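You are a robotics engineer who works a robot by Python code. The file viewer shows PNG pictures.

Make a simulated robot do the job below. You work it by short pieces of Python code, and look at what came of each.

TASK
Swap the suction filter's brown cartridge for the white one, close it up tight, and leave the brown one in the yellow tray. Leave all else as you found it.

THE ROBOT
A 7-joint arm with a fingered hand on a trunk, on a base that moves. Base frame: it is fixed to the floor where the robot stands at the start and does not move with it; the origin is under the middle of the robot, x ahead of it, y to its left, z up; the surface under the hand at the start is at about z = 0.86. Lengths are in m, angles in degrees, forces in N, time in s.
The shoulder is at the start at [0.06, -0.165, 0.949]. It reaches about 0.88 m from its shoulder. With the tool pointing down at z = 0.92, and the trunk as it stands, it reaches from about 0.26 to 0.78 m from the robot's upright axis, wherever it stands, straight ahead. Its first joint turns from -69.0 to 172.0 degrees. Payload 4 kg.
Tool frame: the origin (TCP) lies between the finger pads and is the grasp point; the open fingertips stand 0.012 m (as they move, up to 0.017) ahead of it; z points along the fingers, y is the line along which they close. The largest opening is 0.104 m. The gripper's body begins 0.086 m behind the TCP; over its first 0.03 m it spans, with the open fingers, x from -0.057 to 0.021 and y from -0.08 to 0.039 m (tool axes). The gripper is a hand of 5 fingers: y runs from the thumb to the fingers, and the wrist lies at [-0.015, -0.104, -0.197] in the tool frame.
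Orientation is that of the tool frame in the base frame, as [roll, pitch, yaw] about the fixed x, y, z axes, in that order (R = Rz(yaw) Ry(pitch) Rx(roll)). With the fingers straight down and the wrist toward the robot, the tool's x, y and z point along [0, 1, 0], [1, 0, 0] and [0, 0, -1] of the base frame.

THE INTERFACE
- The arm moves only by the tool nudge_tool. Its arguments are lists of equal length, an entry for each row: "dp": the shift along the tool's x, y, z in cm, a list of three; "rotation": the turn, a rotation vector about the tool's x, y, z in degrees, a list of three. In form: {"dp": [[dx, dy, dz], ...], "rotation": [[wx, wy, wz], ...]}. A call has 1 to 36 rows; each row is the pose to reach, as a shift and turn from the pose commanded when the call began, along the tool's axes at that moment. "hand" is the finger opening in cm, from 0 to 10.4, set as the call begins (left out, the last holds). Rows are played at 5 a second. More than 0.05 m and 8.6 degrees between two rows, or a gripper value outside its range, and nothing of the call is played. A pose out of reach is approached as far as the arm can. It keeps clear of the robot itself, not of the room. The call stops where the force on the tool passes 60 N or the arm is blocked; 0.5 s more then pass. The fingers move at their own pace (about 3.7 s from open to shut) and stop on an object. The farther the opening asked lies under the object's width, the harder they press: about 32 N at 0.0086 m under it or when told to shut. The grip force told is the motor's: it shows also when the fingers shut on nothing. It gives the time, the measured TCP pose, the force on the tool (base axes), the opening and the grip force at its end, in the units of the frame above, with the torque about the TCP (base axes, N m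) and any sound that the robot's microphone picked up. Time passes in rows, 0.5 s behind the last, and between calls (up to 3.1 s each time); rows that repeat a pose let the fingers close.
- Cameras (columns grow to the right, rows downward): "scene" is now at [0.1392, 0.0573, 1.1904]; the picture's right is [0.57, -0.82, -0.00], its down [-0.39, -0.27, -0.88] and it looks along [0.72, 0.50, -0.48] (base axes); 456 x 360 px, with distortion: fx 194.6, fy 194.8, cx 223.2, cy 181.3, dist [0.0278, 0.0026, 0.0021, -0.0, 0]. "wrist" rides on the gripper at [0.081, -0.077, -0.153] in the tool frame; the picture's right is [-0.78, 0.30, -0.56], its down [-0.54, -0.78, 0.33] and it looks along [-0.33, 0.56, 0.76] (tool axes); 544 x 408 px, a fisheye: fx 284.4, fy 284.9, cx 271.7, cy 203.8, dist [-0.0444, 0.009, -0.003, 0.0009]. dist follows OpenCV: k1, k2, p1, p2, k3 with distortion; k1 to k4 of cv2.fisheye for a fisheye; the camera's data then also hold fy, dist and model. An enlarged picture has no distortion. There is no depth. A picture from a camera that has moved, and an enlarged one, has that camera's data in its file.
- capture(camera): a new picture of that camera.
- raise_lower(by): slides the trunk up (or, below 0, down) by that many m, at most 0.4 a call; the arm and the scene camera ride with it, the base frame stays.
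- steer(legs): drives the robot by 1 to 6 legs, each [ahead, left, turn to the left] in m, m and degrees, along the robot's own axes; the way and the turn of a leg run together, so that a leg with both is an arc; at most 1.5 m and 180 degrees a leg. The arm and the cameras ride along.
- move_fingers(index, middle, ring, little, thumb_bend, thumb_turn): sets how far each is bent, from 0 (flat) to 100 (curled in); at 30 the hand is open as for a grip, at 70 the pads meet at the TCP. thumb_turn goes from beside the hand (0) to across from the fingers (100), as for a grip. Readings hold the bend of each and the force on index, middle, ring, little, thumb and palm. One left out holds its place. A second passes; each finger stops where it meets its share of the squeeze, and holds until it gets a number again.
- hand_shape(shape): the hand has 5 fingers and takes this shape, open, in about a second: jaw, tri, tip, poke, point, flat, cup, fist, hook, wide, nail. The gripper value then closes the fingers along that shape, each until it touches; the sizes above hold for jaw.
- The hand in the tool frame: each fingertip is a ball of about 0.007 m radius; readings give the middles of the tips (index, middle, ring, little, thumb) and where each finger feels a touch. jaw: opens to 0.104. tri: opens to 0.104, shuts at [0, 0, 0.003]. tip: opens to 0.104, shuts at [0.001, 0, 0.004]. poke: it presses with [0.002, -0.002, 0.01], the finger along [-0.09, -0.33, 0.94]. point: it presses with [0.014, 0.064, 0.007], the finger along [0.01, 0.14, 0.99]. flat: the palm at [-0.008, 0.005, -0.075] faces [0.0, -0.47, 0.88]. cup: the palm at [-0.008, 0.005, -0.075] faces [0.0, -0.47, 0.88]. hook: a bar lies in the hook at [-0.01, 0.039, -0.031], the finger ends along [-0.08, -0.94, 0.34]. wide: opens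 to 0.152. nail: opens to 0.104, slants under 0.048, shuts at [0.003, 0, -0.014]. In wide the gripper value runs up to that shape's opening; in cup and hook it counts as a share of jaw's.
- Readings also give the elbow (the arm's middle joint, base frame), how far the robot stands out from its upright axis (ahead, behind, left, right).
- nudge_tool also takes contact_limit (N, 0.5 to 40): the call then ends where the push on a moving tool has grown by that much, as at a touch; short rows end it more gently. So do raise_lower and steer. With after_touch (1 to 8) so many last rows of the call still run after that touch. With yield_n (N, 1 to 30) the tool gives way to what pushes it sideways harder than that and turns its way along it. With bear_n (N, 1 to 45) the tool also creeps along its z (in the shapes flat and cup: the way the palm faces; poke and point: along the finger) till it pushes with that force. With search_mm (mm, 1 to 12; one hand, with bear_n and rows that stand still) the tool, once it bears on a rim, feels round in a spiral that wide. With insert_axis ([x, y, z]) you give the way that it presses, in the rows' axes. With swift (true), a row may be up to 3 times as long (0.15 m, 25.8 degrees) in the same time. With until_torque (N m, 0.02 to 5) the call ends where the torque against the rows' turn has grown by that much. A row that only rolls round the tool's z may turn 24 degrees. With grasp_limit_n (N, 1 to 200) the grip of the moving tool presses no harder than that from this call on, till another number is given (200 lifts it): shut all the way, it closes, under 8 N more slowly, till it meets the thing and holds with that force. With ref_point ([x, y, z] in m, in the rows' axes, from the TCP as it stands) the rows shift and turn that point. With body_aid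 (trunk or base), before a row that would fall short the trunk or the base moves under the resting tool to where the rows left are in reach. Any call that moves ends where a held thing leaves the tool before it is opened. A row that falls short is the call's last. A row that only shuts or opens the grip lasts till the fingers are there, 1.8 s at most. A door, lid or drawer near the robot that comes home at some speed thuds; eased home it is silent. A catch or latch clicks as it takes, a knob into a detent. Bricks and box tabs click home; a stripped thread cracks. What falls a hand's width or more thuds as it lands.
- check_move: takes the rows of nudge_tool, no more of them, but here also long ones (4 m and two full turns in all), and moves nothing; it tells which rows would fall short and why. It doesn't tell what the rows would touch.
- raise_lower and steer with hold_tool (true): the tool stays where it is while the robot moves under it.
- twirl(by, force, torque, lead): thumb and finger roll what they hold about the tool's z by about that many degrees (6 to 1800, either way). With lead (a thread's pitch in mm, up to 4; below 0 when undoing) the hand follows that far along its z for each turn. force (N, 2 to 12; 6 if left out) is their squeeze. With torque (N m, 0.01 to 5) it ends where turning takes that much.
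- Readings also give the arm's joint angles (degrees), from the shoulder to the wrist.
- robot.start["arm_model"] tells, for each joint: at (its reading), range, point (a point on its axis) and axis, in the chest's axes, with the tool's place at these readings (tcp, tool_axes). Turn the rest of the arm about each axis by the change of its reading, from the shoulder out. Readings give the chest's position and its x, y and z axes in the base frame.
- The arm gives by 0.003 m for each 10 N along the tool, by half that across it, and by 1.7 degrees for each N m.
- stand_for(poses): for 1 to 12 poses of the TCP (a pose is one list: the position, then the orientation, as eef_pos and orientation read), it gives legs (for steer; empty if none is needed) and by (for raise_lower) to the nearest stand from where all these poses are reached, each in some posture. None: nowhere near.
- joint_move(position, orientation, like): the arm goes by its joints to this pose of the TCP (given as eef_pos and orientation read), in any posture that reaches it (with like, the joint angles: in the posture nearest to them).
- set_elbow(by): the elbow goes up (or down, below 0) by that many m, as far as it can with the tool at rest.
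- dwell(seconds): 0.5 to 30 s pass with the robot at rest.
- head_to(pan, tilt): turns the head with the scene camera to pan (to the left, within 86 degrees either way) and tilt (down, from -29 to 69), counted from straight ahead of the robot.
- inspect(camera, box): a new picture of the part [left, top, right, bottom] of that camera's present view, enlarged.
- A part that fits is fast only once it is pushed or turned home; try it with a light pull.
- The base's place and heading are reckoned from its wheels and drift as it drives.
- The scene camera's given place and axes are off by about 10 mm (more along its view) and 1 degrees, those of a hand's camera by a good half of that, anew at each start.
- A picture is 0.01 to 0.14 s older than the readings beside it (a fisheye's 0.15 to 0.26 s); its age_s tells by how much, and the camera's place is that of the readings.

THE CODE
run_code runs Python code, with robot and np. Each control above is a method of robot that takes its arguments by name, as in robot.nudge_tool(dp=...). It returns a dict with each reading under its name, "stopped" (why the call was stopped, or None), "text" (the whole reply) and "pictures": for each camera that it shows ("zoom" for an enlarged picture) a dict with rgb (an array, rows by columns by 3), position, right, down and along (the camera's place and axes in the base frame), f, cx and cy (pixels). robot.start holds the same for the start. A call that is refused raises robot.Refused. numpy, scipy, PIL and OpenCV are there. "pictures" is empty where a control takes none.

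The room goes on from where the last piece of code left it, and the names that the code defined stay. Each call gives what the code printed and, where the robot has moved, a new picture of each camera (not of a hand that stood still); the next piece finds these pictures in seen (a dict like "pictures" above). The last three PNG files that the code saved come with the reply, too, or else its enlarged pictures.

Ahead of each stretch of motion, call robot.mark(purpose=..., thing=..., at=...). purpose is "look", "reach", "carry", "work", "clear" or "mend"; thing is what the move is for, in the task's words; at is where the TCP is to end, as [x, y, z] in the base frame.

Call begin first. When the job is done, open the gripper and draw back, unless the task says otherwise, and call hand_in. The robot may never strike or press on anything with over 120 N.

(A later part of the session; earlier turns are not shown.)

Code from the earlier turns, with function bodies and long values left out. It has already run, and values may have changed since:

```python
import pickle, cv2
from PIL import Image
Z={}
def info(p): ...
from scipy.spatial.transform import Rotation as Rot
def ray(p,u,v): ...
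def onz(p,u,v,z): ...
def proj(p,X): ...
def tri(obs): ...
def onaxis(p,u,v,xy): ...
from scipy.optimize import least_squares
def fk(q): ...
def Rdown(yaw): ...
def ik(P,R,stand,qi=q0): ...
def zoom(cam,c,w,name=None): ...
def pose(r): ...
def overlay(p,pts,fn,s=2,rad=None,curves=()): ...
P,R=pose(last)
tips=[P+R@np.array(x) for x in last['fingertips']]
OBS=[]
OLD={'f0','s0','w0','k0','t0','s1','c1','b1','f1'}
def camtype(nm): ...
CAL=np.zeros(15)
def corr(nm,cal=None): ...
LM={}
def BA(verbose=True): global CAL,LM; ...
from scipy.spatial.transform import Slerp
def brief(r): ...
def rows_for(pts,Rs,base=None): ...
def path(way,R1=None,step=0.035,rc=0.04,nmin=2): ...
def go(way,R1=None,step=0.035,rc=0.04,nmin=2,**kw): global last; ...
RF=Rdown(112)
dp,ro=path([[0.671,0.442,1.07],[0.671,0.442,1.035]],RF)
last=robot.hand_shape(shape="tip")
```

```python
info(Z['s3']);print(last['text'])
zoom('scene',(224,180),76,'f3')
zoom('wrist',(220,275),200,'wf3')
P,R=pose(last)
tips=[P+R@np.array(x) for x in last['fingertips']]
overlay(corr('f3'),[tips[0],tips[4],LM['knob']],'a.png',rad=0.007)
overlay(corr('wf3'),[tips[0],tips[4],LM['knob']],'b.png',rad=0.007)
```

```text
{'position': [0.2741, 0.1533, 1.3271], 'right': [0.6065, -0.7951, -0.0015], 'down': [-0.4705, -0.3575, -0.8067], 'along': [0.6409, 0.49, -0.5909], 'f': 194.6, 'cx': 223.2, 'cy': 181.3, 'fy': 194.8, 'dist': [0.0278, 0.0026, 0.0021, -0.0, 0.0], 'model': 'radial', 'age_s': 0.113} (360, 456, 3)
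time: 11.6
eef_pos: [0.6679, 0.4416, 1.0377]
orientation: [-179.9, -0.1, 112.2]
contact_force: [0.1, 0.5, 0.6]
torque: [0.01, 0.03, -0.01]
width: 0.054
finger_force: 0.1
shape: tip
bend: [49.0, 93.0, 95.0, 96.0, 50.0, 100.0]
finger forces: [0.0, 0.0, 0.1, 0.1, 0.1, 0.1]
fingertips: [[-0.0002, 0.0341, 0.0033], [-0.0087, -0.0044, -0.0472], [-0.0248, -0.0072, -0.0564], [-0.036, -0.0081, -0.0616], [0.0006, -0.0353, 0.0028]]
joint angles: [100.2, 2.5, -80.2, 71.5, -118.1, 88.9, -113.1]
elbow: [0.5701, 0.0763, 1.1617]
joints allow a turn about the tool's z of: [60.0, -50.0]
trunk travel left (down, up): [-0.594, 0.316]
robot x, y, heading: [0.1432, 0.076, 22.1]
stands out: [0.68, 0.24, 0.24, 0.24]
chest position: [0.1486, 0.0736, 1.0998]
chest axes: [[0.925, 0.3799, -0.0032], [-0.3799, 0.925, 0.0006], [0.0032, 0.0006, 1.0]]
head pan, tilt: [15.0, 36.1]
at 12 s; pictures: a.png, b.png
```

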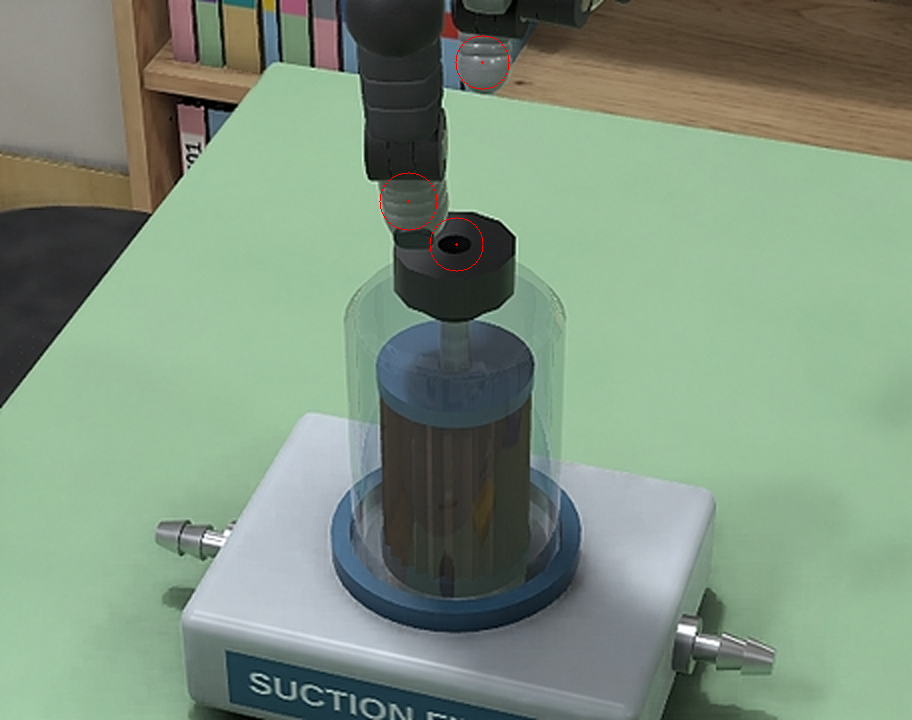

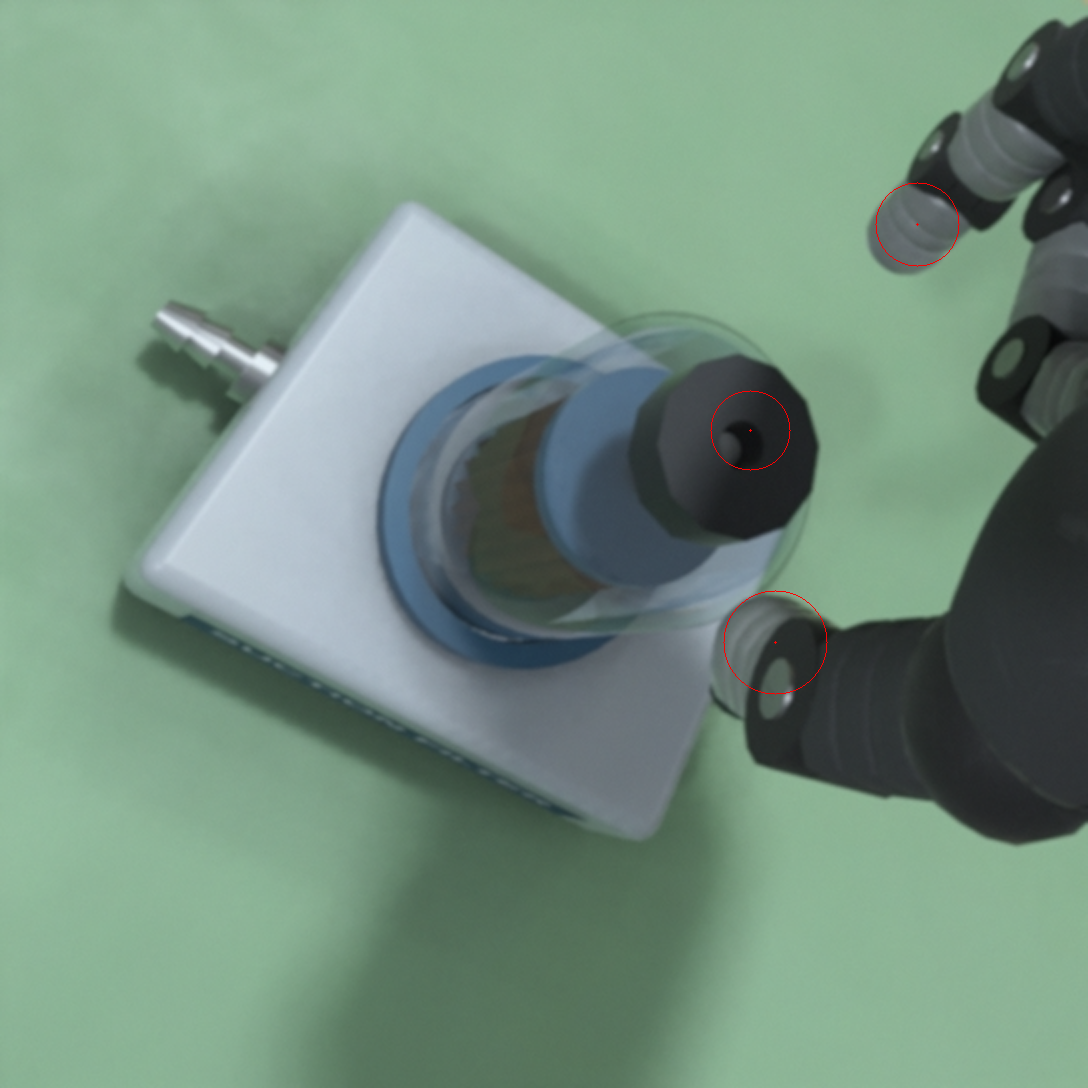

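```python
def add2(nm,u,v,k,s): OBS.append((nm,u/2-.25,v/2-.25,k,s))
add2('wf3',909,232,tips[0],2);add2('wf3',770,655,tips[4],4);add2('f3',482,66,tips[0],1.5);add2('f3',412,208,tips[4],3)
add2('wf3',741,444,'knob',1.5);add2('f3',454.5,244,'knob',1.5)
add2('wf3',162,312,'bL',2);add2('f3',157,532,'bL',2);add2('f3',771,660,'bR',2)
add2('f3',272,62,'tFL',3);OBS.append(('w3',203,70,'tFL',1))
BA()
K=LM['knob']
def circ(c,z,rad,n=60): a=np.linspace(0,2*np.pi,n,endpoint=False);return np.stack([c[0]+rad*np.cos(a),c[1]+rad*np.sin(a),np.full(n,z)],1)
def fitcirc(obs,x0):
    def f(x):
        return [ (np.linalg.norm(onz(corr(nm),u,v,x[2])[:2]-x[:2])-x[3])*1000 for nm,u,v in obs]
    s=least_squares(f,x0,x_scale=.001);return s.x,np.round(s.fun,1)
h=lambda nm,l:[(nm,u/2-.25,v/2-.25) for u,v in l]
print('ring',fitcirc(h('wf3',[(382,520),(530,355),(530,668),(425,400),(425,625)])+h('f3',[(331,537),(581,537),(456,618),(365,592),(547,592)]),[*K[:2],.9,.035]))
print('cart top',fitcirc(h('wf3',[(542,480),(640,367),(640,586),(570,402),(570,553)])+h('f3',[(378,365),(534,365),(456,410),(410,328),(500,328)]),[*K[:2],.96,.02]))
for nm,l in [('f0',[(223,66.5),(223,88),(223,98),(225,131),(229,213)])]:
    for u,v in l: print(onaxis(corr(nm),u,v,K[:2]))
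```

```text
cal [ 0.0046  0.0047 -0.0079 -0.0066  0.0072  0.0122 -0.0007 -0.005   0.0006
  0.0007 -0.0071 -0.0074 -0.0027 -0.0002  0.0015] 
sd  [0.0024 0.0022 0.0011 0.0041 0.0037 0.0018 0.001  0.0013 0.0014 0.0056
 0.0043 0.0031 0.0024 0.0027 0.0037]
bL [0.6385 0.5276 0.881 ] [0.0012 0.0011 0.0016]
bR [0.7002 0.3558 0.8786] [0.0018 0.0011 0.0019]
knob [0.6694 0.4412 0.9995] [0.0009 0.0006 0.001 ]
tFL [0.904  0.7089 0.8598] [0.0048 0.0042 0.0046]
tFR [ 1.2845 -0.3839  0.849 ] [0.0306 0.0146 0.0135]
tNL [0.3415 0.5184 0.8597] [0.0028 0.0078 0.0075]
   wh2 [0.8171 0.2267 1.0839] [0.3 2.4]
ring (array([0.6689, 0.4413, 0.9036, 0.035 ]), array([ 0.3, -0.5, -0. ,  0.7,  0.1, -0.3,  0.1, -0. , -0.4,  0.1]))
cart top (array([0.6684, 0.4411, 0.9625, 0.0207]), array([ 0.8,  0. , -0.1,  0.2,  0.6, -0.7,  0.5, -0.8, -0.4, -0.1]))
[0.6692 0.4415 1.0004]
[0.669  0.4418 0.9877]
[0.6689 0.4419 0.9817]
[0.6693 0.4413 0.9616]
[0.67   0.4404 0.909 ]
at 12 s; pictures: none, as the robot has not moved
```

```python
A=np.array([0.6692,0.4412])
robot.mark(purpose="reach", thing="suction filter's knob", at=[*A,0.9965])
go([[*A,0.9965]],step=0.015,hand=4.4)
zoom('scene',(224,184),60,'f4')
zoom('wrist',(255,265),140,'wf4')
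```

```text
{'stopped': None, 'time': 12.9, 'eef_pos': [0.6686, 0.4419, 0.9957], 'orientation': [-179.9, -0.1, 112.2], 'contact_force': [-0.6, 0.3, 0.3], 'torque': [0.04, -0.02, 0.0], 'width': 0.0416, 'finger_force': 0.1, 'finger forces': [0.1, 0.0, 0.0, 0.0, 0.0, 0.0]}
    fingertips: [[-0.0001, 0.0287, 0.0039], [-0.0087, -0.0044, -0.0472], [-0.0251, -0.0069, -0.0557], [-0.0369, -0.0083, -0.0613], [0.0, -0.0297, 0.0029]]
    joint angles: [95.8, 3.5, -81.5, 74.2, -121.6, 87.2, -110.8]
    joints allow a turn about the tool's z of: [60.0, -50.0]
at 13 s; pictures: scene, wrist, 026_zoom.png, 027_zoom.png
```

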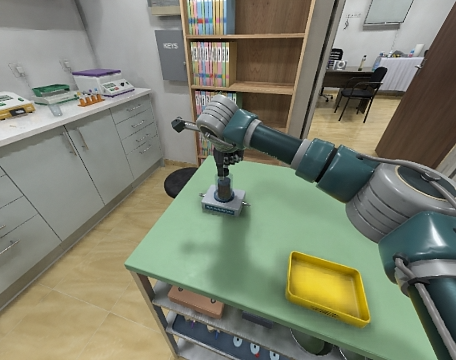

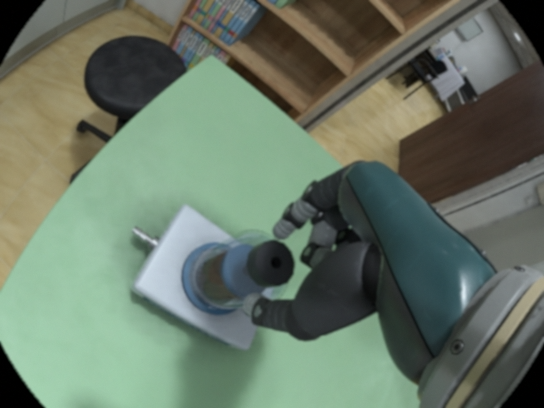

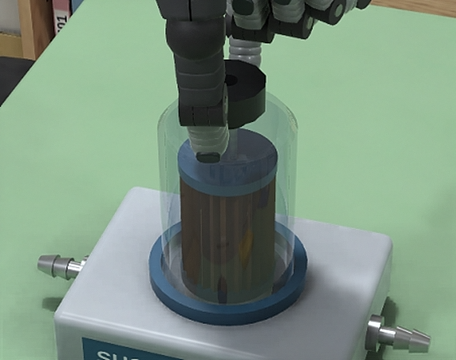

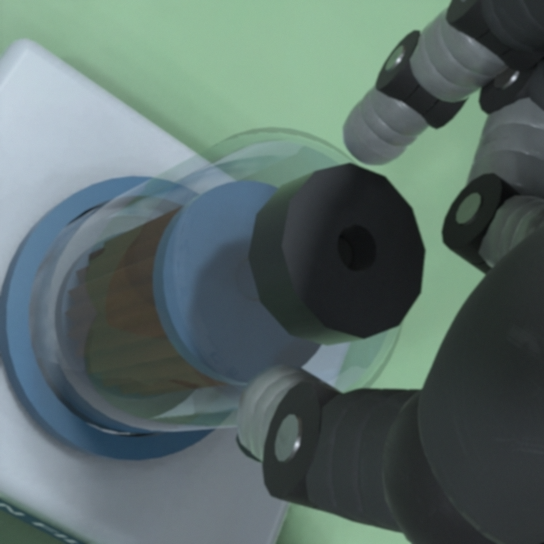

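```python
OBS.append(('wf4',356.5,247.5,'knob',1.5));BA()
robot.mark(purpose="work", thing="suction filter's knob", at=[*A,0.999])
last=robot.twirl(by=-360,force=10,lead=-2);brief(last)
zoom('scene',(224,184),60,'f5')
zoom('wrist',(255,265),140,'wf5')
```

```text
cal [ 0.0043  0.0041 -0.0082 -0.008   0.0076  0.0118 -0.0004 -0.0059  0.0003
 -0.003  -0.0085 -0.0094 -0.0024 -0.0001  0.0015] 
sd  [0.0023 0.0022 0.0011 0.004  0.0037 0.0018 0.001  0.0012 0.0014 0.0052
 0.0043 0.0028 0.0024 0.0027 0.0037]
bL [0.6378 0.5272 0.8811] [0.0012 0.001  0.0016]
bR [0.6994 0.3554 0.8788] [0.0017 0.0011 0.0019]
knob [0.6688 0.441  0.9994] [0.0008 0.0004 0.001 ]
tFL [0.9026 0.7079 0.8594] [0.0047 0.0041 0.0046]
tFR [ 1.2792 -0.3816  0.8495] [0.0301 0.0144 0.0135]
tNL [0.341  0.5177 0.8601] [0.0028 0.0078 0.0075]
   wh2 [0.8022 0.2577 1.0814] [-1.3  2.3]
   wh2 [0.8171 0.2267 1.0839] [0.1 2.5]
{'stopped': None, 'time': 68.4, 'eef_pos': [0.6707, 0.4422, 0.9964], 'orientation': [-179.5, 0.5, 112.6], 'contact_force': [0.5, -0.3, -0.2], 'torque': [0.02, -0.01, -0.03], 'width': 0.0354, 'finger_force': 0.0, 'finger forces': [0.0, 0.0, 0.0, 0.1, 0.0, 0.1]}
    mean force: [0.07, -0.11, -0.5]
    fingertips: [[0.0, 0.024, 0.004], [-0.0078, -0.004, -0.0501], [-0.0251, -0.0067, -0.0604], [-0.0373, -0.0068, -0.0665], [-0.0007, -0.0243, 0.0031]]
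    joint angles: [103.2, 3.3, -91.8, 72.9, -111.7, 80.7, -108.6]
    fingers rolled: -360.0
    strokes: 7
at 68 s; pictures: scene, wrist, 030_zoom.png, 031_zoom.png
```

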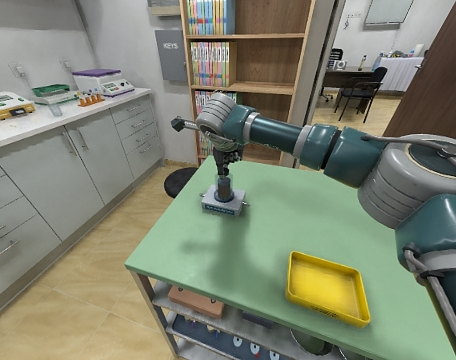

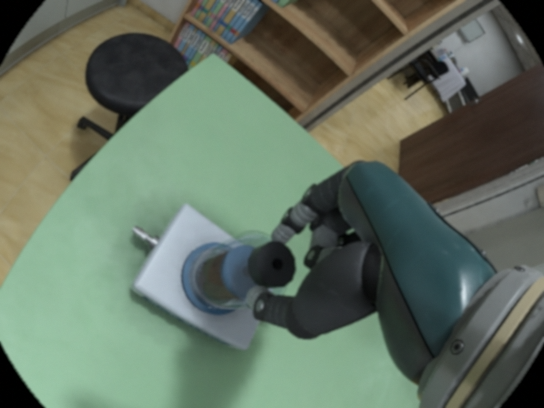

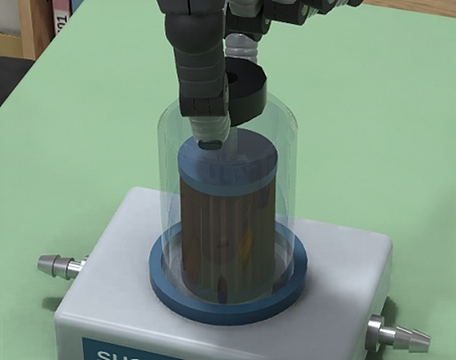

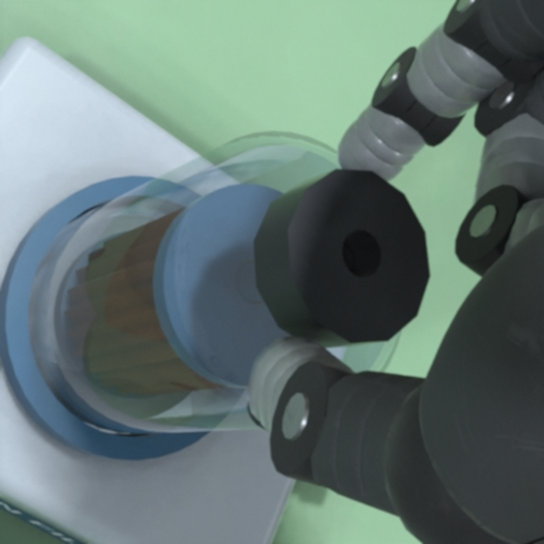

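```python
def crop(nms,box,s,fn):
    Image.fromarray(np.hstack([cv2.resize(Z[k]['rgb'][box[1]:box[3],box[0]:box[2]],None,fx=s,fy=s,interpolation=cv2.INTER_CUBIC) for k in nms])).save(fn)
crop(['f4','f5'],(200,40,300,150),6,'a.png')
for k in ['f4','f5']:
    g=Z[k]['rgb'][:,:,1].astype(float)
    print(k,Z[k]['f'],[ (np.where(g[52:135,c]<75)[0][[0,-1]]+52).tolist() for c in (250,255,260,263)])
print(onaxis(corr('wf5'),361.5,253,A),onaxis(corr('wf4'),356.5,247.5,A))
```

```text
f4 1478.4 [[54, 134], [65, 134], [70, 115], [73, 111]]
f5 1478.4 [[61, 134], [64, 134], [67, 113], [71, 108]]
[0.6697 0.4422 1.0014] [0.669  0.4408 0.9988]
at 68 s; pictures: a.png
```

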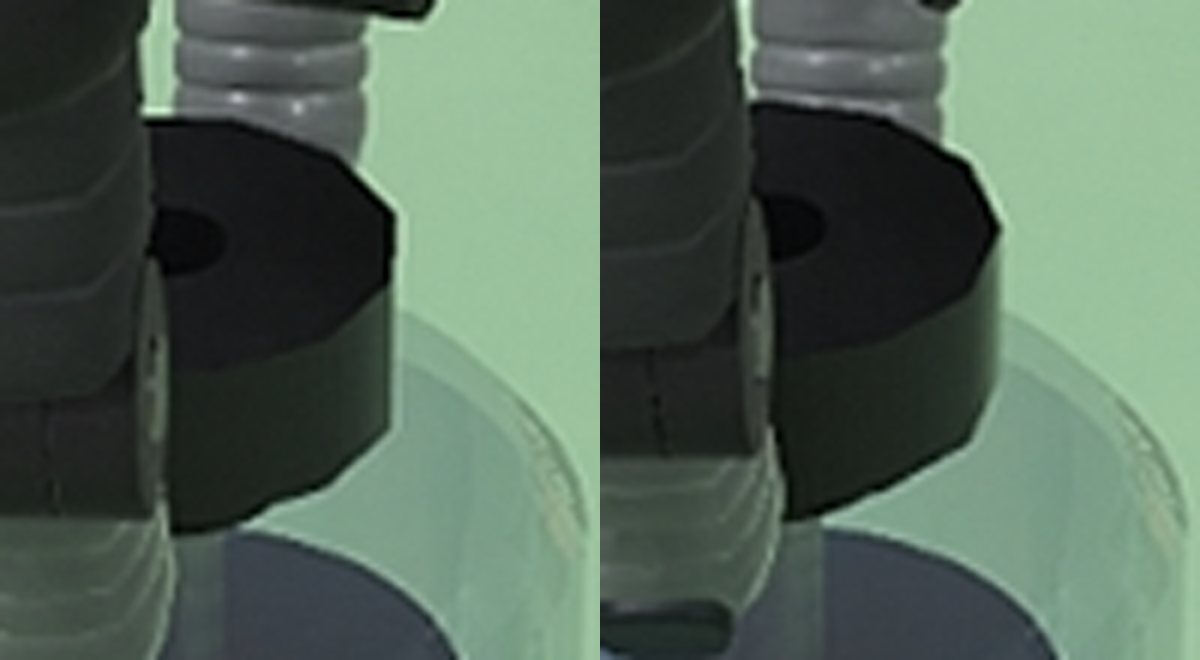

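```python
robot.mark(purpose="work", thing="suction filter's knob", at=[*A,1.002])
last=robot.twirl(by=-1440,force=8,lead=-1.25);brief(last)
zoom('scene',(224,184),60,'f6')
zoom('wrist',(255,265),140,'wf6')
```

```text
{'stopped': None, 'time': 133.8, 'eef_pos': [0.6697, 0.4424, 0.999], 'orientation': [179.9, 0.8, 142.6], 'contact_force': [0.8, -0.5, 0.3], 'torque': [-0.01, 0.0, -0.05], 'width': 0.0364, 'finger_force': 0.0, 'finger forces': [0.0, 0.1, 0.1, 0.0, 0.1, 0.0]}
    mean force: [0.06, 0.31, -0.25]
    fingertips: [[0.0, 0.026, 0.0044], [-0.0071, -0.0045, -0.0483], [-0.0252, -0.0066, -0.056], [-0.037, -0.0079, -0.0633], [0.0002, -0.0266, 0.0027]]
    joint angles: [103.0, 9.8, -92.0, 75.4, -101.4, 64.2, -140.0]
    fingers rolled: -450.0
    strokes: 8
at 134 s; pictures: scene, wrist, 034_zoom.png, 035_zoom.png
```

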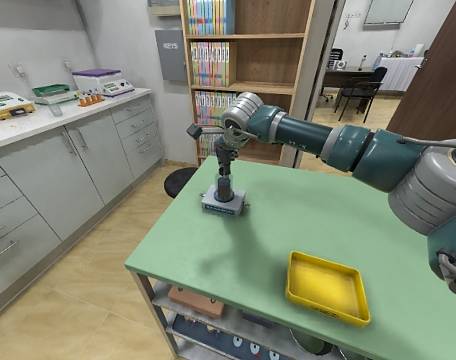

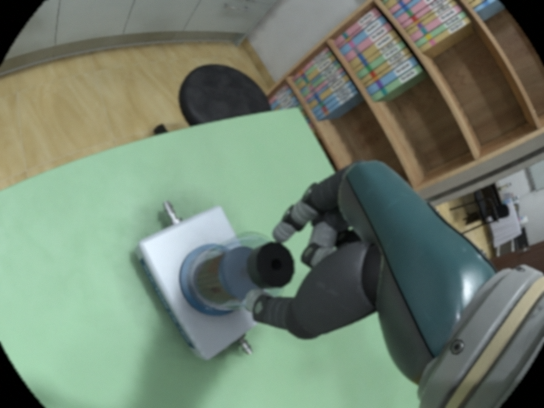

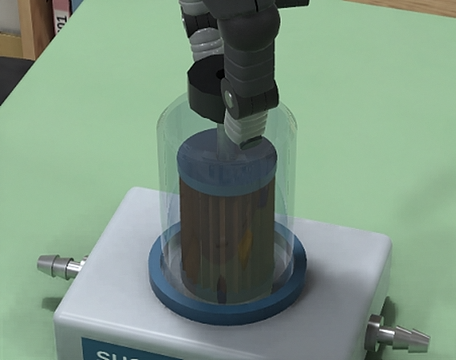

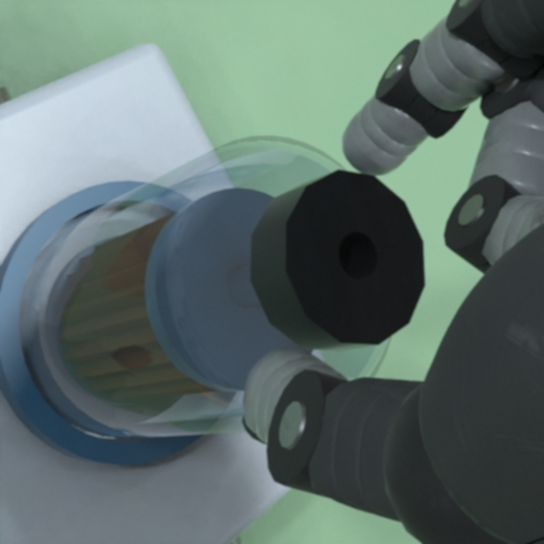

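```python
print(last['text'])
last=robot.twirl(by=-420,force=8,lead=-1.25);brief(last)
zoom('scene',(224,184),60,'f7')
zoom('wrist',(255,265),140,'wf7')
```

```text
time: 133.8
eef_pos: [0.6697, 0.4424, 0.999]
orientation: [179.9, 0.8, 142.6]
contact_force: [0.8, -0.5, 0.3]
mean force: [0.06, 0.31, -0.25]
torque: [-0.01, 0.0, -0.05]
width: 0.0364
finger_force: 0.0
shape: tip
bend: [54.0, 93.0, 96.0, 97.0, 56.0, 100.0]
finger forces: [0.0, 0.1, 0.1, 0.0, 0.1, 0.0]
fingertips: [[0.0, 0.026, 0.0044], [-0.0071, -0.0045, -0.0483], [-0.0252, -0.0066, -0.056], [-0.037, -0.0079, -0.0633], [0.0002, -0.0266, 0.0027]]
joint angles: [103.0, 9.8, -92.0, 75.4, -101.4, 64.2, -140.0]
elbow: [0.5841, 0.031, 1.1767]
trunk travel left (down, up): [-0.594, 0.316]
robot x, y, heading: [0.1432, 0.076, 22.1]
stands out: [0.679, 0.24, 0.24, 0.269]
chest position: [0.1487, 0.0733, 1.0999]
chest axes: [[0.925, 0.3799, -0.0033], [-0.3799, 0.925, 0.0009], [0.0034, 0.0004, 1.0]]
head pan, tilt: [15.0, 36.1]
fingers rolled: -450.0
strokes: 8
{'stopped': None, 'time': 200.3, 'eef_pos': [0.6709, 0.4417, 1.0006], 'orientation': [178.8, 1.2, 143.2], 'contact_force': [0.4, 0.9, -0.8], 'torque': [-0.02, -0.02, -0.02], 'width': 0.0357, 'finger_force': 0.0, 'finger forces': [0.0, 0.1, 0.0, 0.0, 0.1, 0.0]}
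    mean force: [0.2, 0.18, -0.77]
    fingertips: [[0.0, 0.026, 0.0044], [-0.0094, -0.0045, -0.0477], [-0.0252, -0.0068, -0.0573], [-0.0367, -0.0079, -0.064], [0.0002, -0.0266, 0.0027]]
    joint angles: [104.4, 10.5, -94.1, 76.7, -100.7, 62.0, -139.5]
    fingers rolled: -420.0
    strokes: 7
at 200 s; pictures: scene, wrist, 038_zoom.png, 039_zoom.png
```

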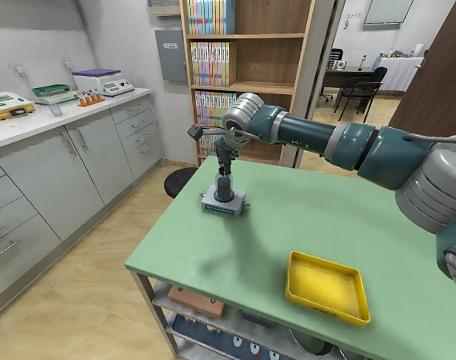

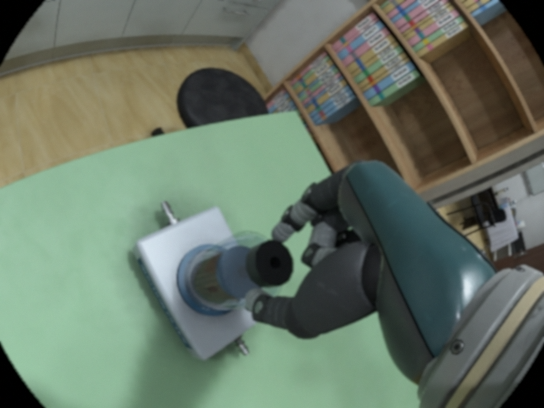

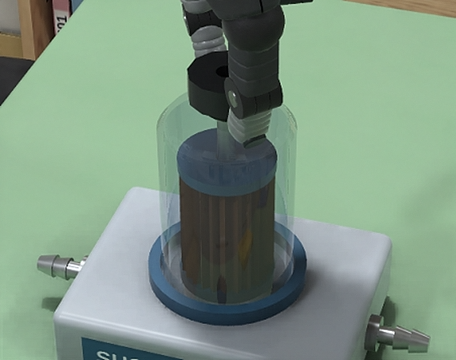

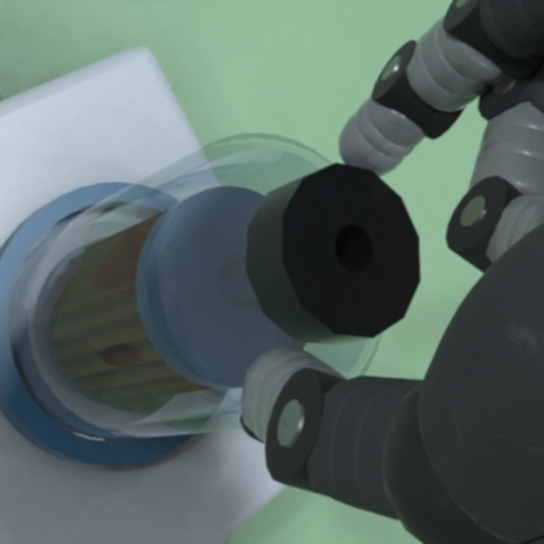

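```python
def darkblob(nm,seed,thr):
    g=cv2.GaussianBlur(Z[nm]['rgb'].astype(np.float32).mean(2),(0,0),1.2)
    return g
for k,uv,ks,uvs in [('wf4',(356.5,247.5),'f4',(228.5,80)),('wf5',(361.5,253),'f5',(228.5,77.7)),('wf6',(358.5,255),'f6',(226,74.5)),('wf7',(353.5,248),'f7',(226,71))]:
    X,e=tri([(corr(k),*uv),(corr(ks),*uvs)]);print(k,X,e,onaxis(corr(ks),*uvs,A))
P,R=pose(last);print(R.T@(X-P))
crop(['f6','f7'],(170,35,270,145),6,'a.png')
```

```text
wf4 [0.6691 0.4407 0.9994] [array([ 2.7, -0.9]), array([-0.9,  0.7])] [0.6696 0.4406 0.9996]
wf5 [0.6708 0.4416 0.9997] [array([0.1, 0.1]), array([-0.1, -0. ])] [0.6696 0.4406 1.0007]
wf6 [0.6693 0.4412 1.0023] [array([-1. , -0.1]), array([ 0.3, -0.4])] [0.6692 0.4413 1.0022]
wf7 [0.6704 0.4422 1.0027] [array([0.7, 0.1]), array([-0.2,  0.3])] [0.6692 0.4412 1.0038]
[ 0.0007  0.0002 -0.0021]
at 200 s; pictures: a.png
```

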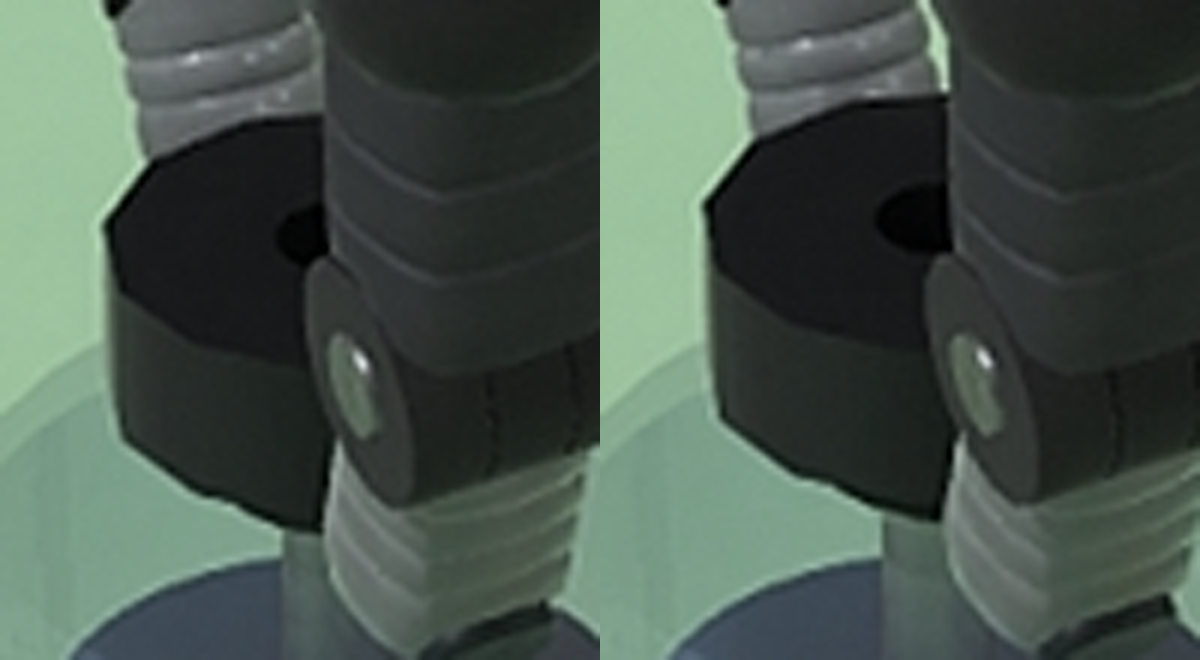

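```python
go([[0.6700,0.4415,1.0006]],Rdown(142.5),nmin=1)
last=robot.twirl(by=-420,force=8,lead=-1.25);brief(last)
zoom('scene',(224,184),60,'f8')
zoom('wrist',(255,265),140,'wf8')
```

```text
{'stopped': None, 'time': 201.0, 'eef_pos': [0.6699, 0.4412, 1.0003], 'orientation': [-179.8, 0.2, 142.7], 'contact_force': [0.2, 0.2, 0.2], 'torque': [-0.02, 0.03, 0.01], 'width': 0.0357, 'finger_force': 0.0, 'finger forces': [0.0, 0.0, 0.0, 0.1, 0.0, 0.0]}
    fingertips: [[0.0, 0.026, 0.0044], [-0.0094, -0.0045, -0.0477], [-0.0251, -0.0071, -0.0556], [-0.0373, -0.0078, -0.0615], [0.0002, -0.0266, 0.0027]]
    joint angles: [104.2, 10.0, -93.6, 75.3, -99.1, 62.9, -140.1]
    joints allow a turn about the tool's z of: [90.0, -20.0]
{'stopped': 'it has come off its thread and is still held', 'time': 236.8, 'eef_pos': [0.6698, 0.4415, 1.0068], 'orientation': [-179.8, -0.1, 142.4], 'contact_force': [0.4, 0.3, 0.6], 'torque': [-0.01, -0.01, -0.04], 'width': 0.0256, 'finger_force': 7.9, 'finger forces': [8.0, 0.0, 0.0, 0.0, 8.0, 0.1]}
    fingertips: [[-0.0006, 0.0187, 0.0032], [-0.0094, -0.0031, -0.0592], [-0.0255, -0.0037, -0.0659], [-0.0362, -0.0045, -0.0709], [0.0001, -0.0218, 0.003]]
    touch: [[-0.0007, 0.0151, 0.004], -, -, -, [-0.0003, -0.016, 0.0022]]
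    joint angles: [104.9, 9.9, -93.6, 75.0, -98.4, 63.2, -140.1]
    fingers rolled: -240.0
    strokes: 4
    stopped: it has come off its thread and is still held
at 237 s; pictures: scene, wrist, 043_zoom.png, 044_zoom.png
```

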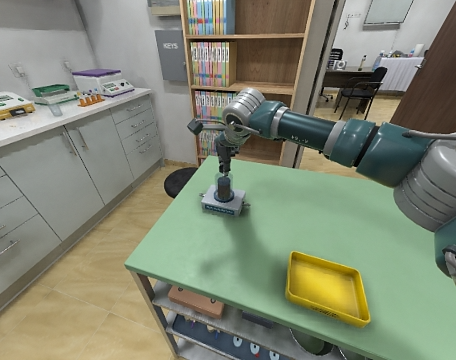

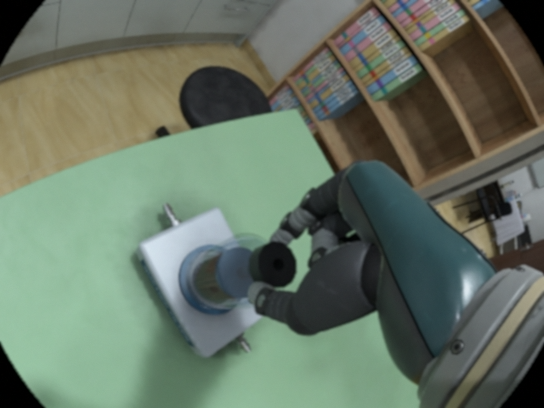

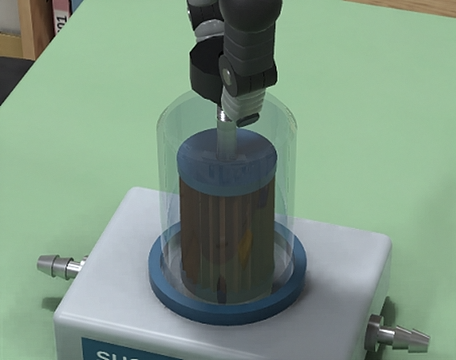

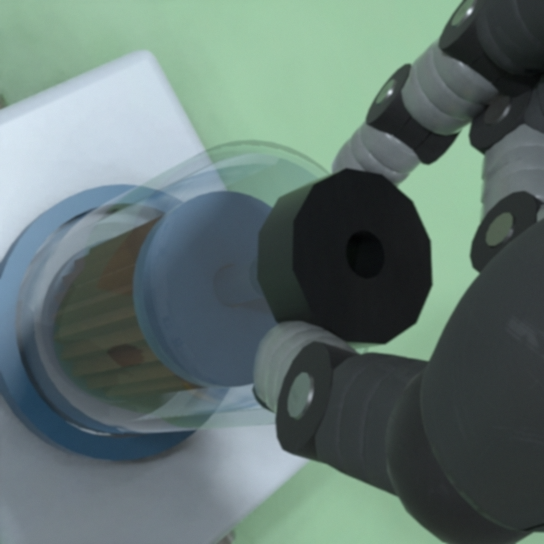

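```python
P,R=pose(last)
KN=np.array([0.600,0.292])
robot.mark(purpose="carry", thing="suction filter's knob", at=[*KN,0.875])
go([[P[0],P[1],1.05],[KN[0],KN[1],1.02],[KN[0],KN[1],0.890]],Rdown(115),step=0.022,rc=0.05) if False else None
# straight lift first (no turn), then the flowing carry
def multi(segs,**kw):
    """segs: list of (way,R1,step,rc); played as one call"""
    global last
    keep=last;P0,R0=pose(last);pts=[];Rs=[]
    for way,R1,step,rc in segs:
        P,R=pose(last);dp,ro=path(way,R1,step,rc)
        pts+=[P+R@np.array(d)/100 for d in dp];Rs+=[R@Rot.from_rotvec(x,degrees=True).as_matrix() for x in ro]
        last={'eef_pos':pts[-1],'orientation':Rot.from_matrix(Rs[-1]).as_euler('xyz',degrees=True)}
    last=keep;dp,ro=rows_for(pts,Rs);print(len(dp),'rows')
    last=robot.nudge_tool(dp=dp,rotation=ro,**kw);brief(last);return last
multi([([[P[0],P[1],1.022]],None,0.007,0.01),([[P[0],P[1],1.045],[KN[0],KN[1],1.02],[KN[0],KN[1],0.890]],Rdown(115),0.03,0.06)])
def zp(X,w,name,cam='scene'):
    pc=robot.capture(camera=cam)['pictures'][cam];nm=('w' if cam=='wrist' else 's')+'_tmp';Z[nm]=pc
    return zoom(cam,proj(corr(nm),X)[0],w,name)
zp([*A,0.96],60,'f9');zp([*KN,0.885],50,'k9');zoom('wrist',(255,265),140,'wk9')
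```

```text
16 rows
{'stopped': None, 'time': 240.3, 'eef_pos': [0.5995, 0.293, 0.8915], 'orientation': [179.9, 0.3, 115.1], 'contact_force': [0.4, 0.5, -0.5], 'torque': [0.02, 0.02, 0.0], 'width': 0.0219, 'finger_force': 31.7, 'finger forces': [29.6, 0.1, 0.0, 0.0, 29.7, 0.0]}
    fingertips: [[0.0004, 0.0202, 0.0043], [-0.0088, -0.0028, -0.0588], [-0.0253, -0.0042, -0.065], [-0.0362, -0.0045, -0.0709], [0.0026, -0.0186, 0.0021]]
    touch: [[0.0004, 0.0172, 0.0041], -, -, -, [0.001, -0.0143, 0.0014]]
    joint angles: [102.6, 26.2, -105.5, 116.5, -122.4, 76.6, -85.4]
    joints allow a turn about the tool's z of: [300.0, -60.0]
at 240 s; pictures: scene, wrist, 048_zoom.png, 050_zoom.png, 051_zoom.png
```

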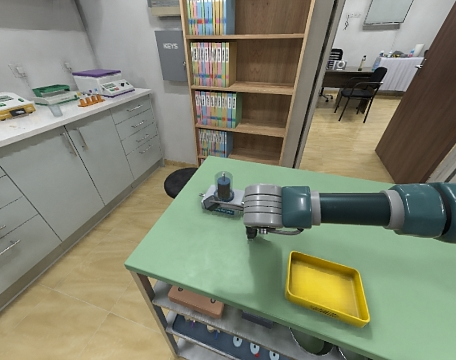

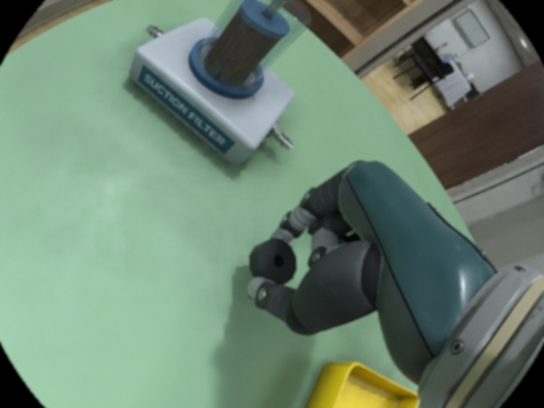

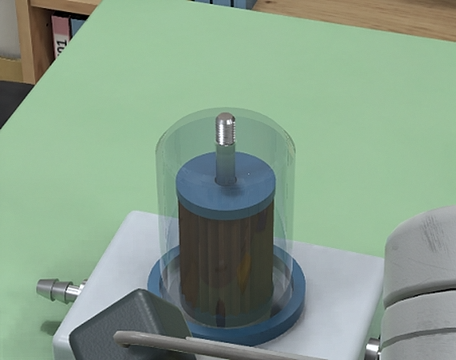

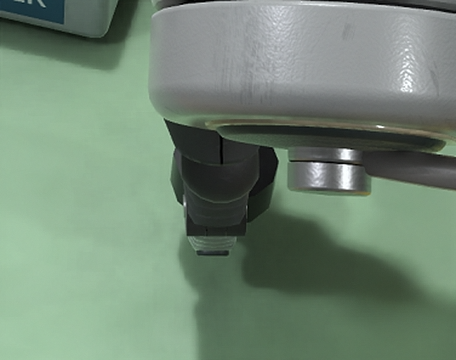

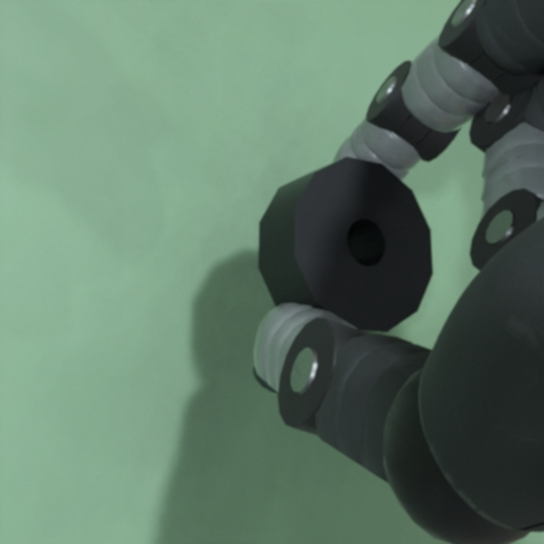

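```python
Z['w9']=seen['wrist']
P,R=pose(last)
go([[P[0],P[1],0.869]],step=0.004,contact_limit=3)
zoom('wrist',(255,265),140,'wk10')
```

```text
{'stopped': "stopped in row 8: the force on the tool changed by as much as was asked; the commanded pose now lies on the row's line, as far along as the tool got", 'time': 242.3, 'eef_pos': [0.6004, 0.2919, 0.8713], 'orientation': [179.9, 0.2, 115.1], 'contact_force': [-0.3, -0.3, 2.7], 'torque': [0.01, -0.01, 0.02], 'width': 0.0219, 'finger_force': 32.1, 'finger forces': [31.1, 0.0, 0.1, 0.0, 29.6, 0.0]}
    fingertips: [[0.0004, 0.0202, 0.0043], [-0.0088, -0.0028, -0.0588], [-0.0253, -0.0042, -0.065], [-0.0362, -0.0045, -0.0709], [0.0007, -0.0195, 0.0019]]
    touch: [[0.0002, 0.0167, 0.0048], -, -, -, [-0.0004, -0.0135, 0.0018]]
    joint angles: [100.6, 26.0, -106.8, 116.3, -125.1, 75.8, -84.4]
    joints allow a turn about the tool's z of: [290.0, -60.0]
    stopped in row 8: the force on the tool changed by as much as was asked; the commanded pose now lies on the row's line, as far along as the tool got
at 242 s; pictures: scene, wrist, 054_zoom.png
```

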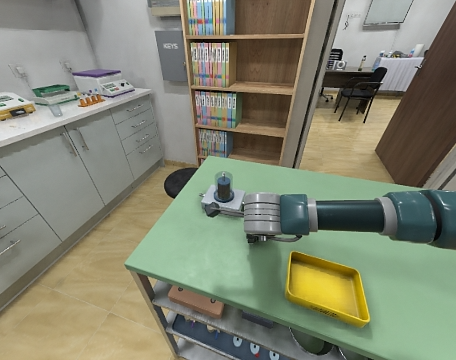

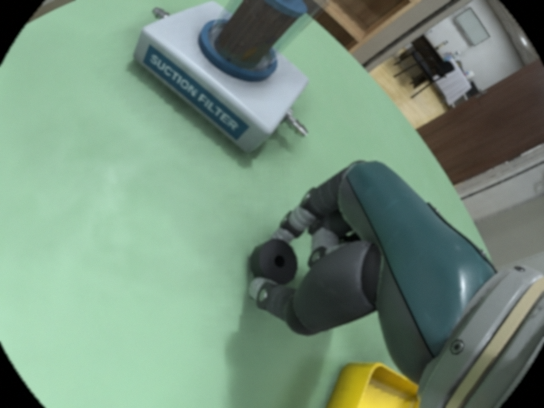

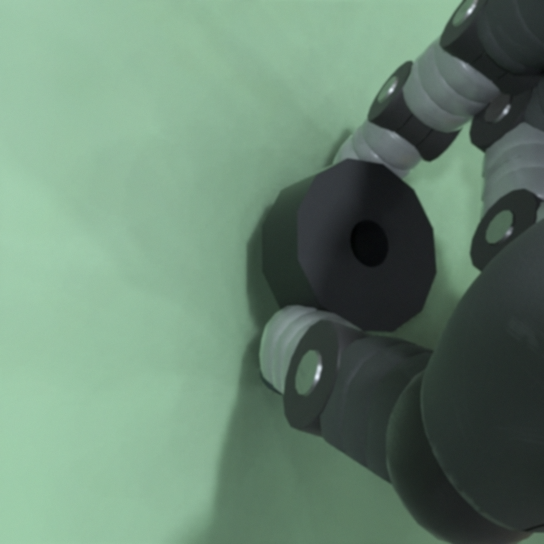

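```python
KNpose=pose(last)
P,R=pose(last)
def hold(n=1,**kw):
    global last
    last=robot.nudge_tool(dp=[[0,0,0]]*n,rotation=[[0,0,0]]*n,**kw);brief(last);return last
robot.mark(purpose="clear", thing="suction filter's knob", at=[P[0],P[1],0.95])
hold(1,hand=4.6)
zoom('wrist',(255,265),140,'wk11')
robot.mark(purpose="reach", thing="suction filter's clear bowl", at=[*A,0.965])
go([[P[0],P[1],1.03],[A[0],A[1],1.035]],Rdown(112),rc=0.07)
last=robot.hand_shape(shape="tri");brief(last)
zp([*KN,0.87],40,'k11');zoom('wrist',(220,275),200,'wf11')
```

```text
{'stopped': None, 'time': 244.1, 'eef_pos': [0.5989, 0.2916, 0.8719], 'orientation': [-180.0, 0.2, 115.1], 'contact_force': [-0.7, -1.2, 0.1], 'torque': [0.0, 0.03, 0.02], 'width': 0.0479, 'finger_force': 0.1, 'finger forces': [0.1, 0.1, 0.0, 0.0, 0.0, 0.1]}
    mean force: [-0.33, 0.06, 0.91]
    fingertips: [[-0.0002, 0.0304, 0.0043], [-0.009, -0.0039, -0.0474], [-0.025, -0.0063, -0.0558], [-0.0359, -0.0084, -0.0622], [0.0003, -0.0308, 0.0029]]
    joint angles: [100.6, 26.1, -106.8, 116.3, -125.1, 75.8, -84.4]
    joints allow a turn about the tool's z of: [290.0, -60.0]
{'stopped': None, 'time': 246.9, 'eef_pos': [0.6688, 0.4398, 1.0339], 'orientation': [179.9, -0.2, 112.0], 'contact_force': [0.2, 0.0, -0.2], 'torque': [-0.01, 0.04, 0.0], 'width': 0.0478, 'finger_force': 0.0, 'finger forces': [0.1, 0.0, 0.0, 0.0, 0.0, 0.0]}
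    fingertips: [[-0.0002, 0.0304, 0.0043], [-0.009, -0.0039, -0.0474], [-0.0253, -0.0068, -0.0549], [-0.0359, -0.0084, -0.0622], [0.0003, -0.0308, 0.0029]]
    joint angles: [109.7, 3.2, -95.3, 71.9, -105.1, 79.0, -108.6]
    joints allow a turn about the tool's z of: [60.0, -50.0]
{'stopped': None, 'time': 247.8, 'eef_pos': [0.6712, 0.4403, 1.0345], 'orientation': [179.8, -0.2, 112.0], 'contact_force': [-0.5, -0.7, -0.5], 'torque': [0.03, 0.02, 0.0], 'width': 0.0933, 'finger_force': 0.1, 'finger forces': [0.0, 0.1, 0.0, 0.1, 0.0, 0.1]}
    fingertips: [[0.0085, 0.0578, 0.0028], [-0.0096, 0.0545, 0.0044], [-0.0253, -0.0068, -0.0549], [-0.0359, -0.0084, -0.0622], [0.0, -0.0589, 0.0023]]
    joint angles: [109.7, 3.2, -95.2, 71.9, -105.1, 79.0, -108.6]
at 248 s; pictures: scene, wrist, 057_zoom.png, 061_zoom.png, 062_zoom.png
```

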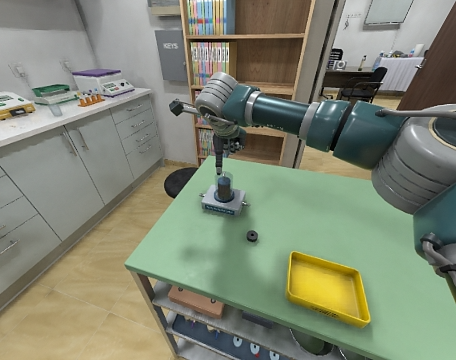

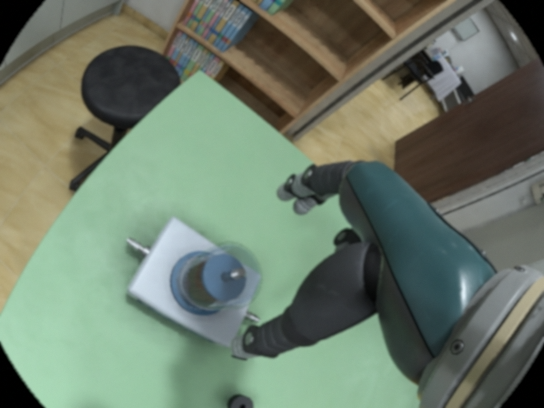

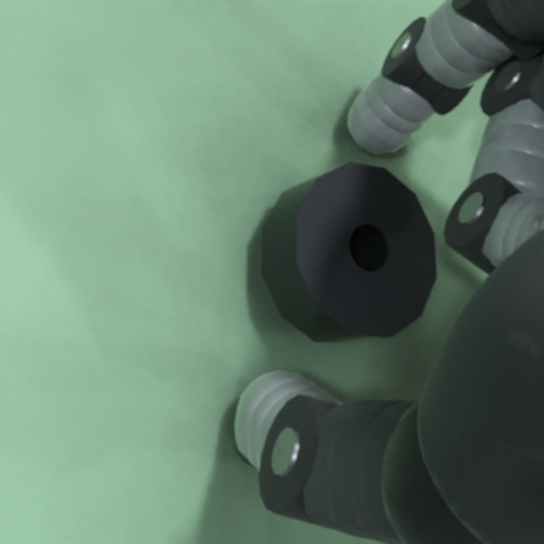

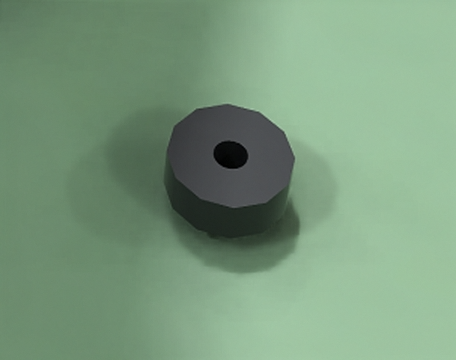

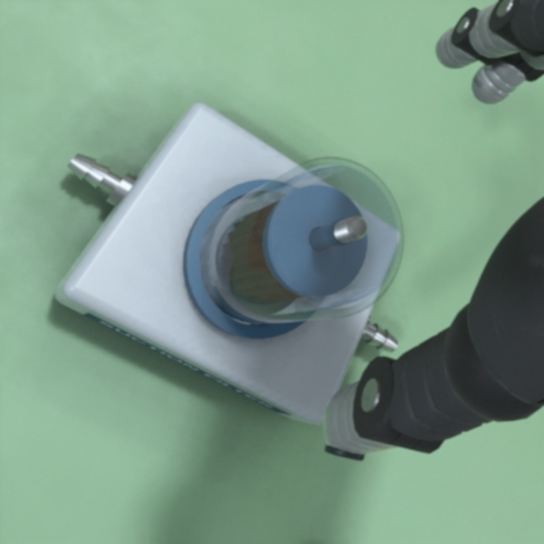

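```python
A=np.array([0.6698,0.4414])
EST=[np.array([0.670,0.4405,1.0344]),Rot.from_euler('xyz',[179.9,-0.15,112],degrees=True).as_matrix()]
def mkpath(P,R,way,R1=None,step=0.035,rc=0.04,nmin=2):
    R1=R if R1 is None else R1
    W=[P]+[np.array(w,float) for w in way];D=[W[0]]
    for i in range(1,len(W)-1):
        a,b,c=W[i-1],W[i],W[i+1];la,lc=np.linalg.norm(a-b),np.linalg.norm(c-b)
        s=b+(a-b)/la*min(rc,la/2 if i>1 else la);e=b+(c-b)/lc*min(rc,lc/2)
        for u in np.linspace(0,1,15): D.append((1-u)**2*s+2*u*(1-u)*b+u*u*e)
    D.append(W[-1]);D=np.array(D);S=np.r_[0,np.cumsum(np.linalg.norm(np.diff(D,axis=0),axis=1))]
    ang=np.degrees(Rot.from_matrix(R.T@R1).magnitude())
    N=int(min(36,max(nmin,np.ceil(1.3*S[-1]/step),np.ceil(1.3*ang/7))))
    u=(np.arange(N)+.5)/N;v=np.minimum(1,np.minimum(u,1-u)/0.22+0.1);s=np.minimum(np.cumsum(v)/v.sum(),1)
    pts=np.stack([np.interp(s*S[-1],S,D[:,k]) for k in range(3)],1)
    return list(pts),list(Slerp([0,1],Rot.from_matrix([R,R1]))(s).as_matrix())
def blend(Pp,Rp,g):
    Pm,Rm=pose(last);d=Pm-Pp
    gg=np.where(np.abs(d)>0.003,1.0,g)
    EST[0]=Pp+gg*d
    w=Rot.from_matrix(Rp.T@Rm).as_rotvec()
    EST[1]=Rp@Rot.from_rotvec(w*(1.0 if np.linalg.norm(w)>0.015 else g)).as_matrix()
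    print('    EST',EST[0],Rot.from_matrix(EST[1]).as_euler('xyz',degrees=True))
def plan(segs):
    P,R=EST;pts=[];Rs=[]
    for sg in segs:
        a,b=mkpath(P,R,**sg);pts+=a;Rs+=b;P,R=pts[-1],Rs[-1]
    return pts,Rs
def mv(*segs,check=False,**kw):
    global last
    pts,Rs=plan(segs);dp,ro=rows_for(pts,Rs,base=EST)
    if check: print(len(dp),'rows',robot.check_move(dp=dp,rotation=ro)['text']);return
    L=np.linalg.norm(pts[-1]-EST[0])
    last=robot.nudge_tool(dp=dp,rotation=ro,**kw);brief(last)
    Pp=pts[-1].copy()
    if last['stopped']: Pp[2]=last['eef_pos'][2]
    blend(Pp,Rs[-1],0.5 if L>0.12 else 0.3);return last
def hold(n=1,**kw):
    global last
    last=robot.nudge_tool(dp=[[0,0,0]]*n,rotation=[[0,0,0]]*n,**kw);brief(last);blend(EST[0],EST[1],0.3);return last
S=lambda way,R1=None,step=0.035,rc=0.04,nmin=2: dict(way=way,R1=R1,step=step,rc=rc,nmin=nmin)
RF=Rdown(112)
mv(S([[*A,0.966]],RF,step=0.02),hand=7.6)
zp([*A,0.96],60,'f12');zoom('wrist',(245,265),180,'wf12')
```

```text
{'stopped': None, 'time': 251.4, 'eef_pos': [0.6713, 0.4432, 0.9665], 'orientation': [179.8, -0.2, 112.0], 'contact_force': [0.0, 0.9, 0.2], 'torque': [-0.01, -0.03, -0.01], 'width': 0.0745, 'finger_force': 0.0, 'finger forces': [0.1, 0.1, 0.0, 0.0, 0.0, 0.0]}
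    fingertips: [[0.0088, 0.0449, 0.004], [-0.0087, 0.0443, 0.0033], [-0.0253, -0.0068, -0.0549], [-0.0369, -0.0078, -0.0612], [0.0, -0.0461, 0.0019]]
    joint angles: [104.5, 3.4, -99.2, 75.1, -110.1, 74.8, -103.3]
    joints allow a turn about the tool's z of: [60.0, -50.0]
    EST [0.6703 0.4419 0.9661] [179.94    -0.06   111.9999]
at 251 s; pictures: scene, wrist, 066_zoom.png, 067_zoom.png
```

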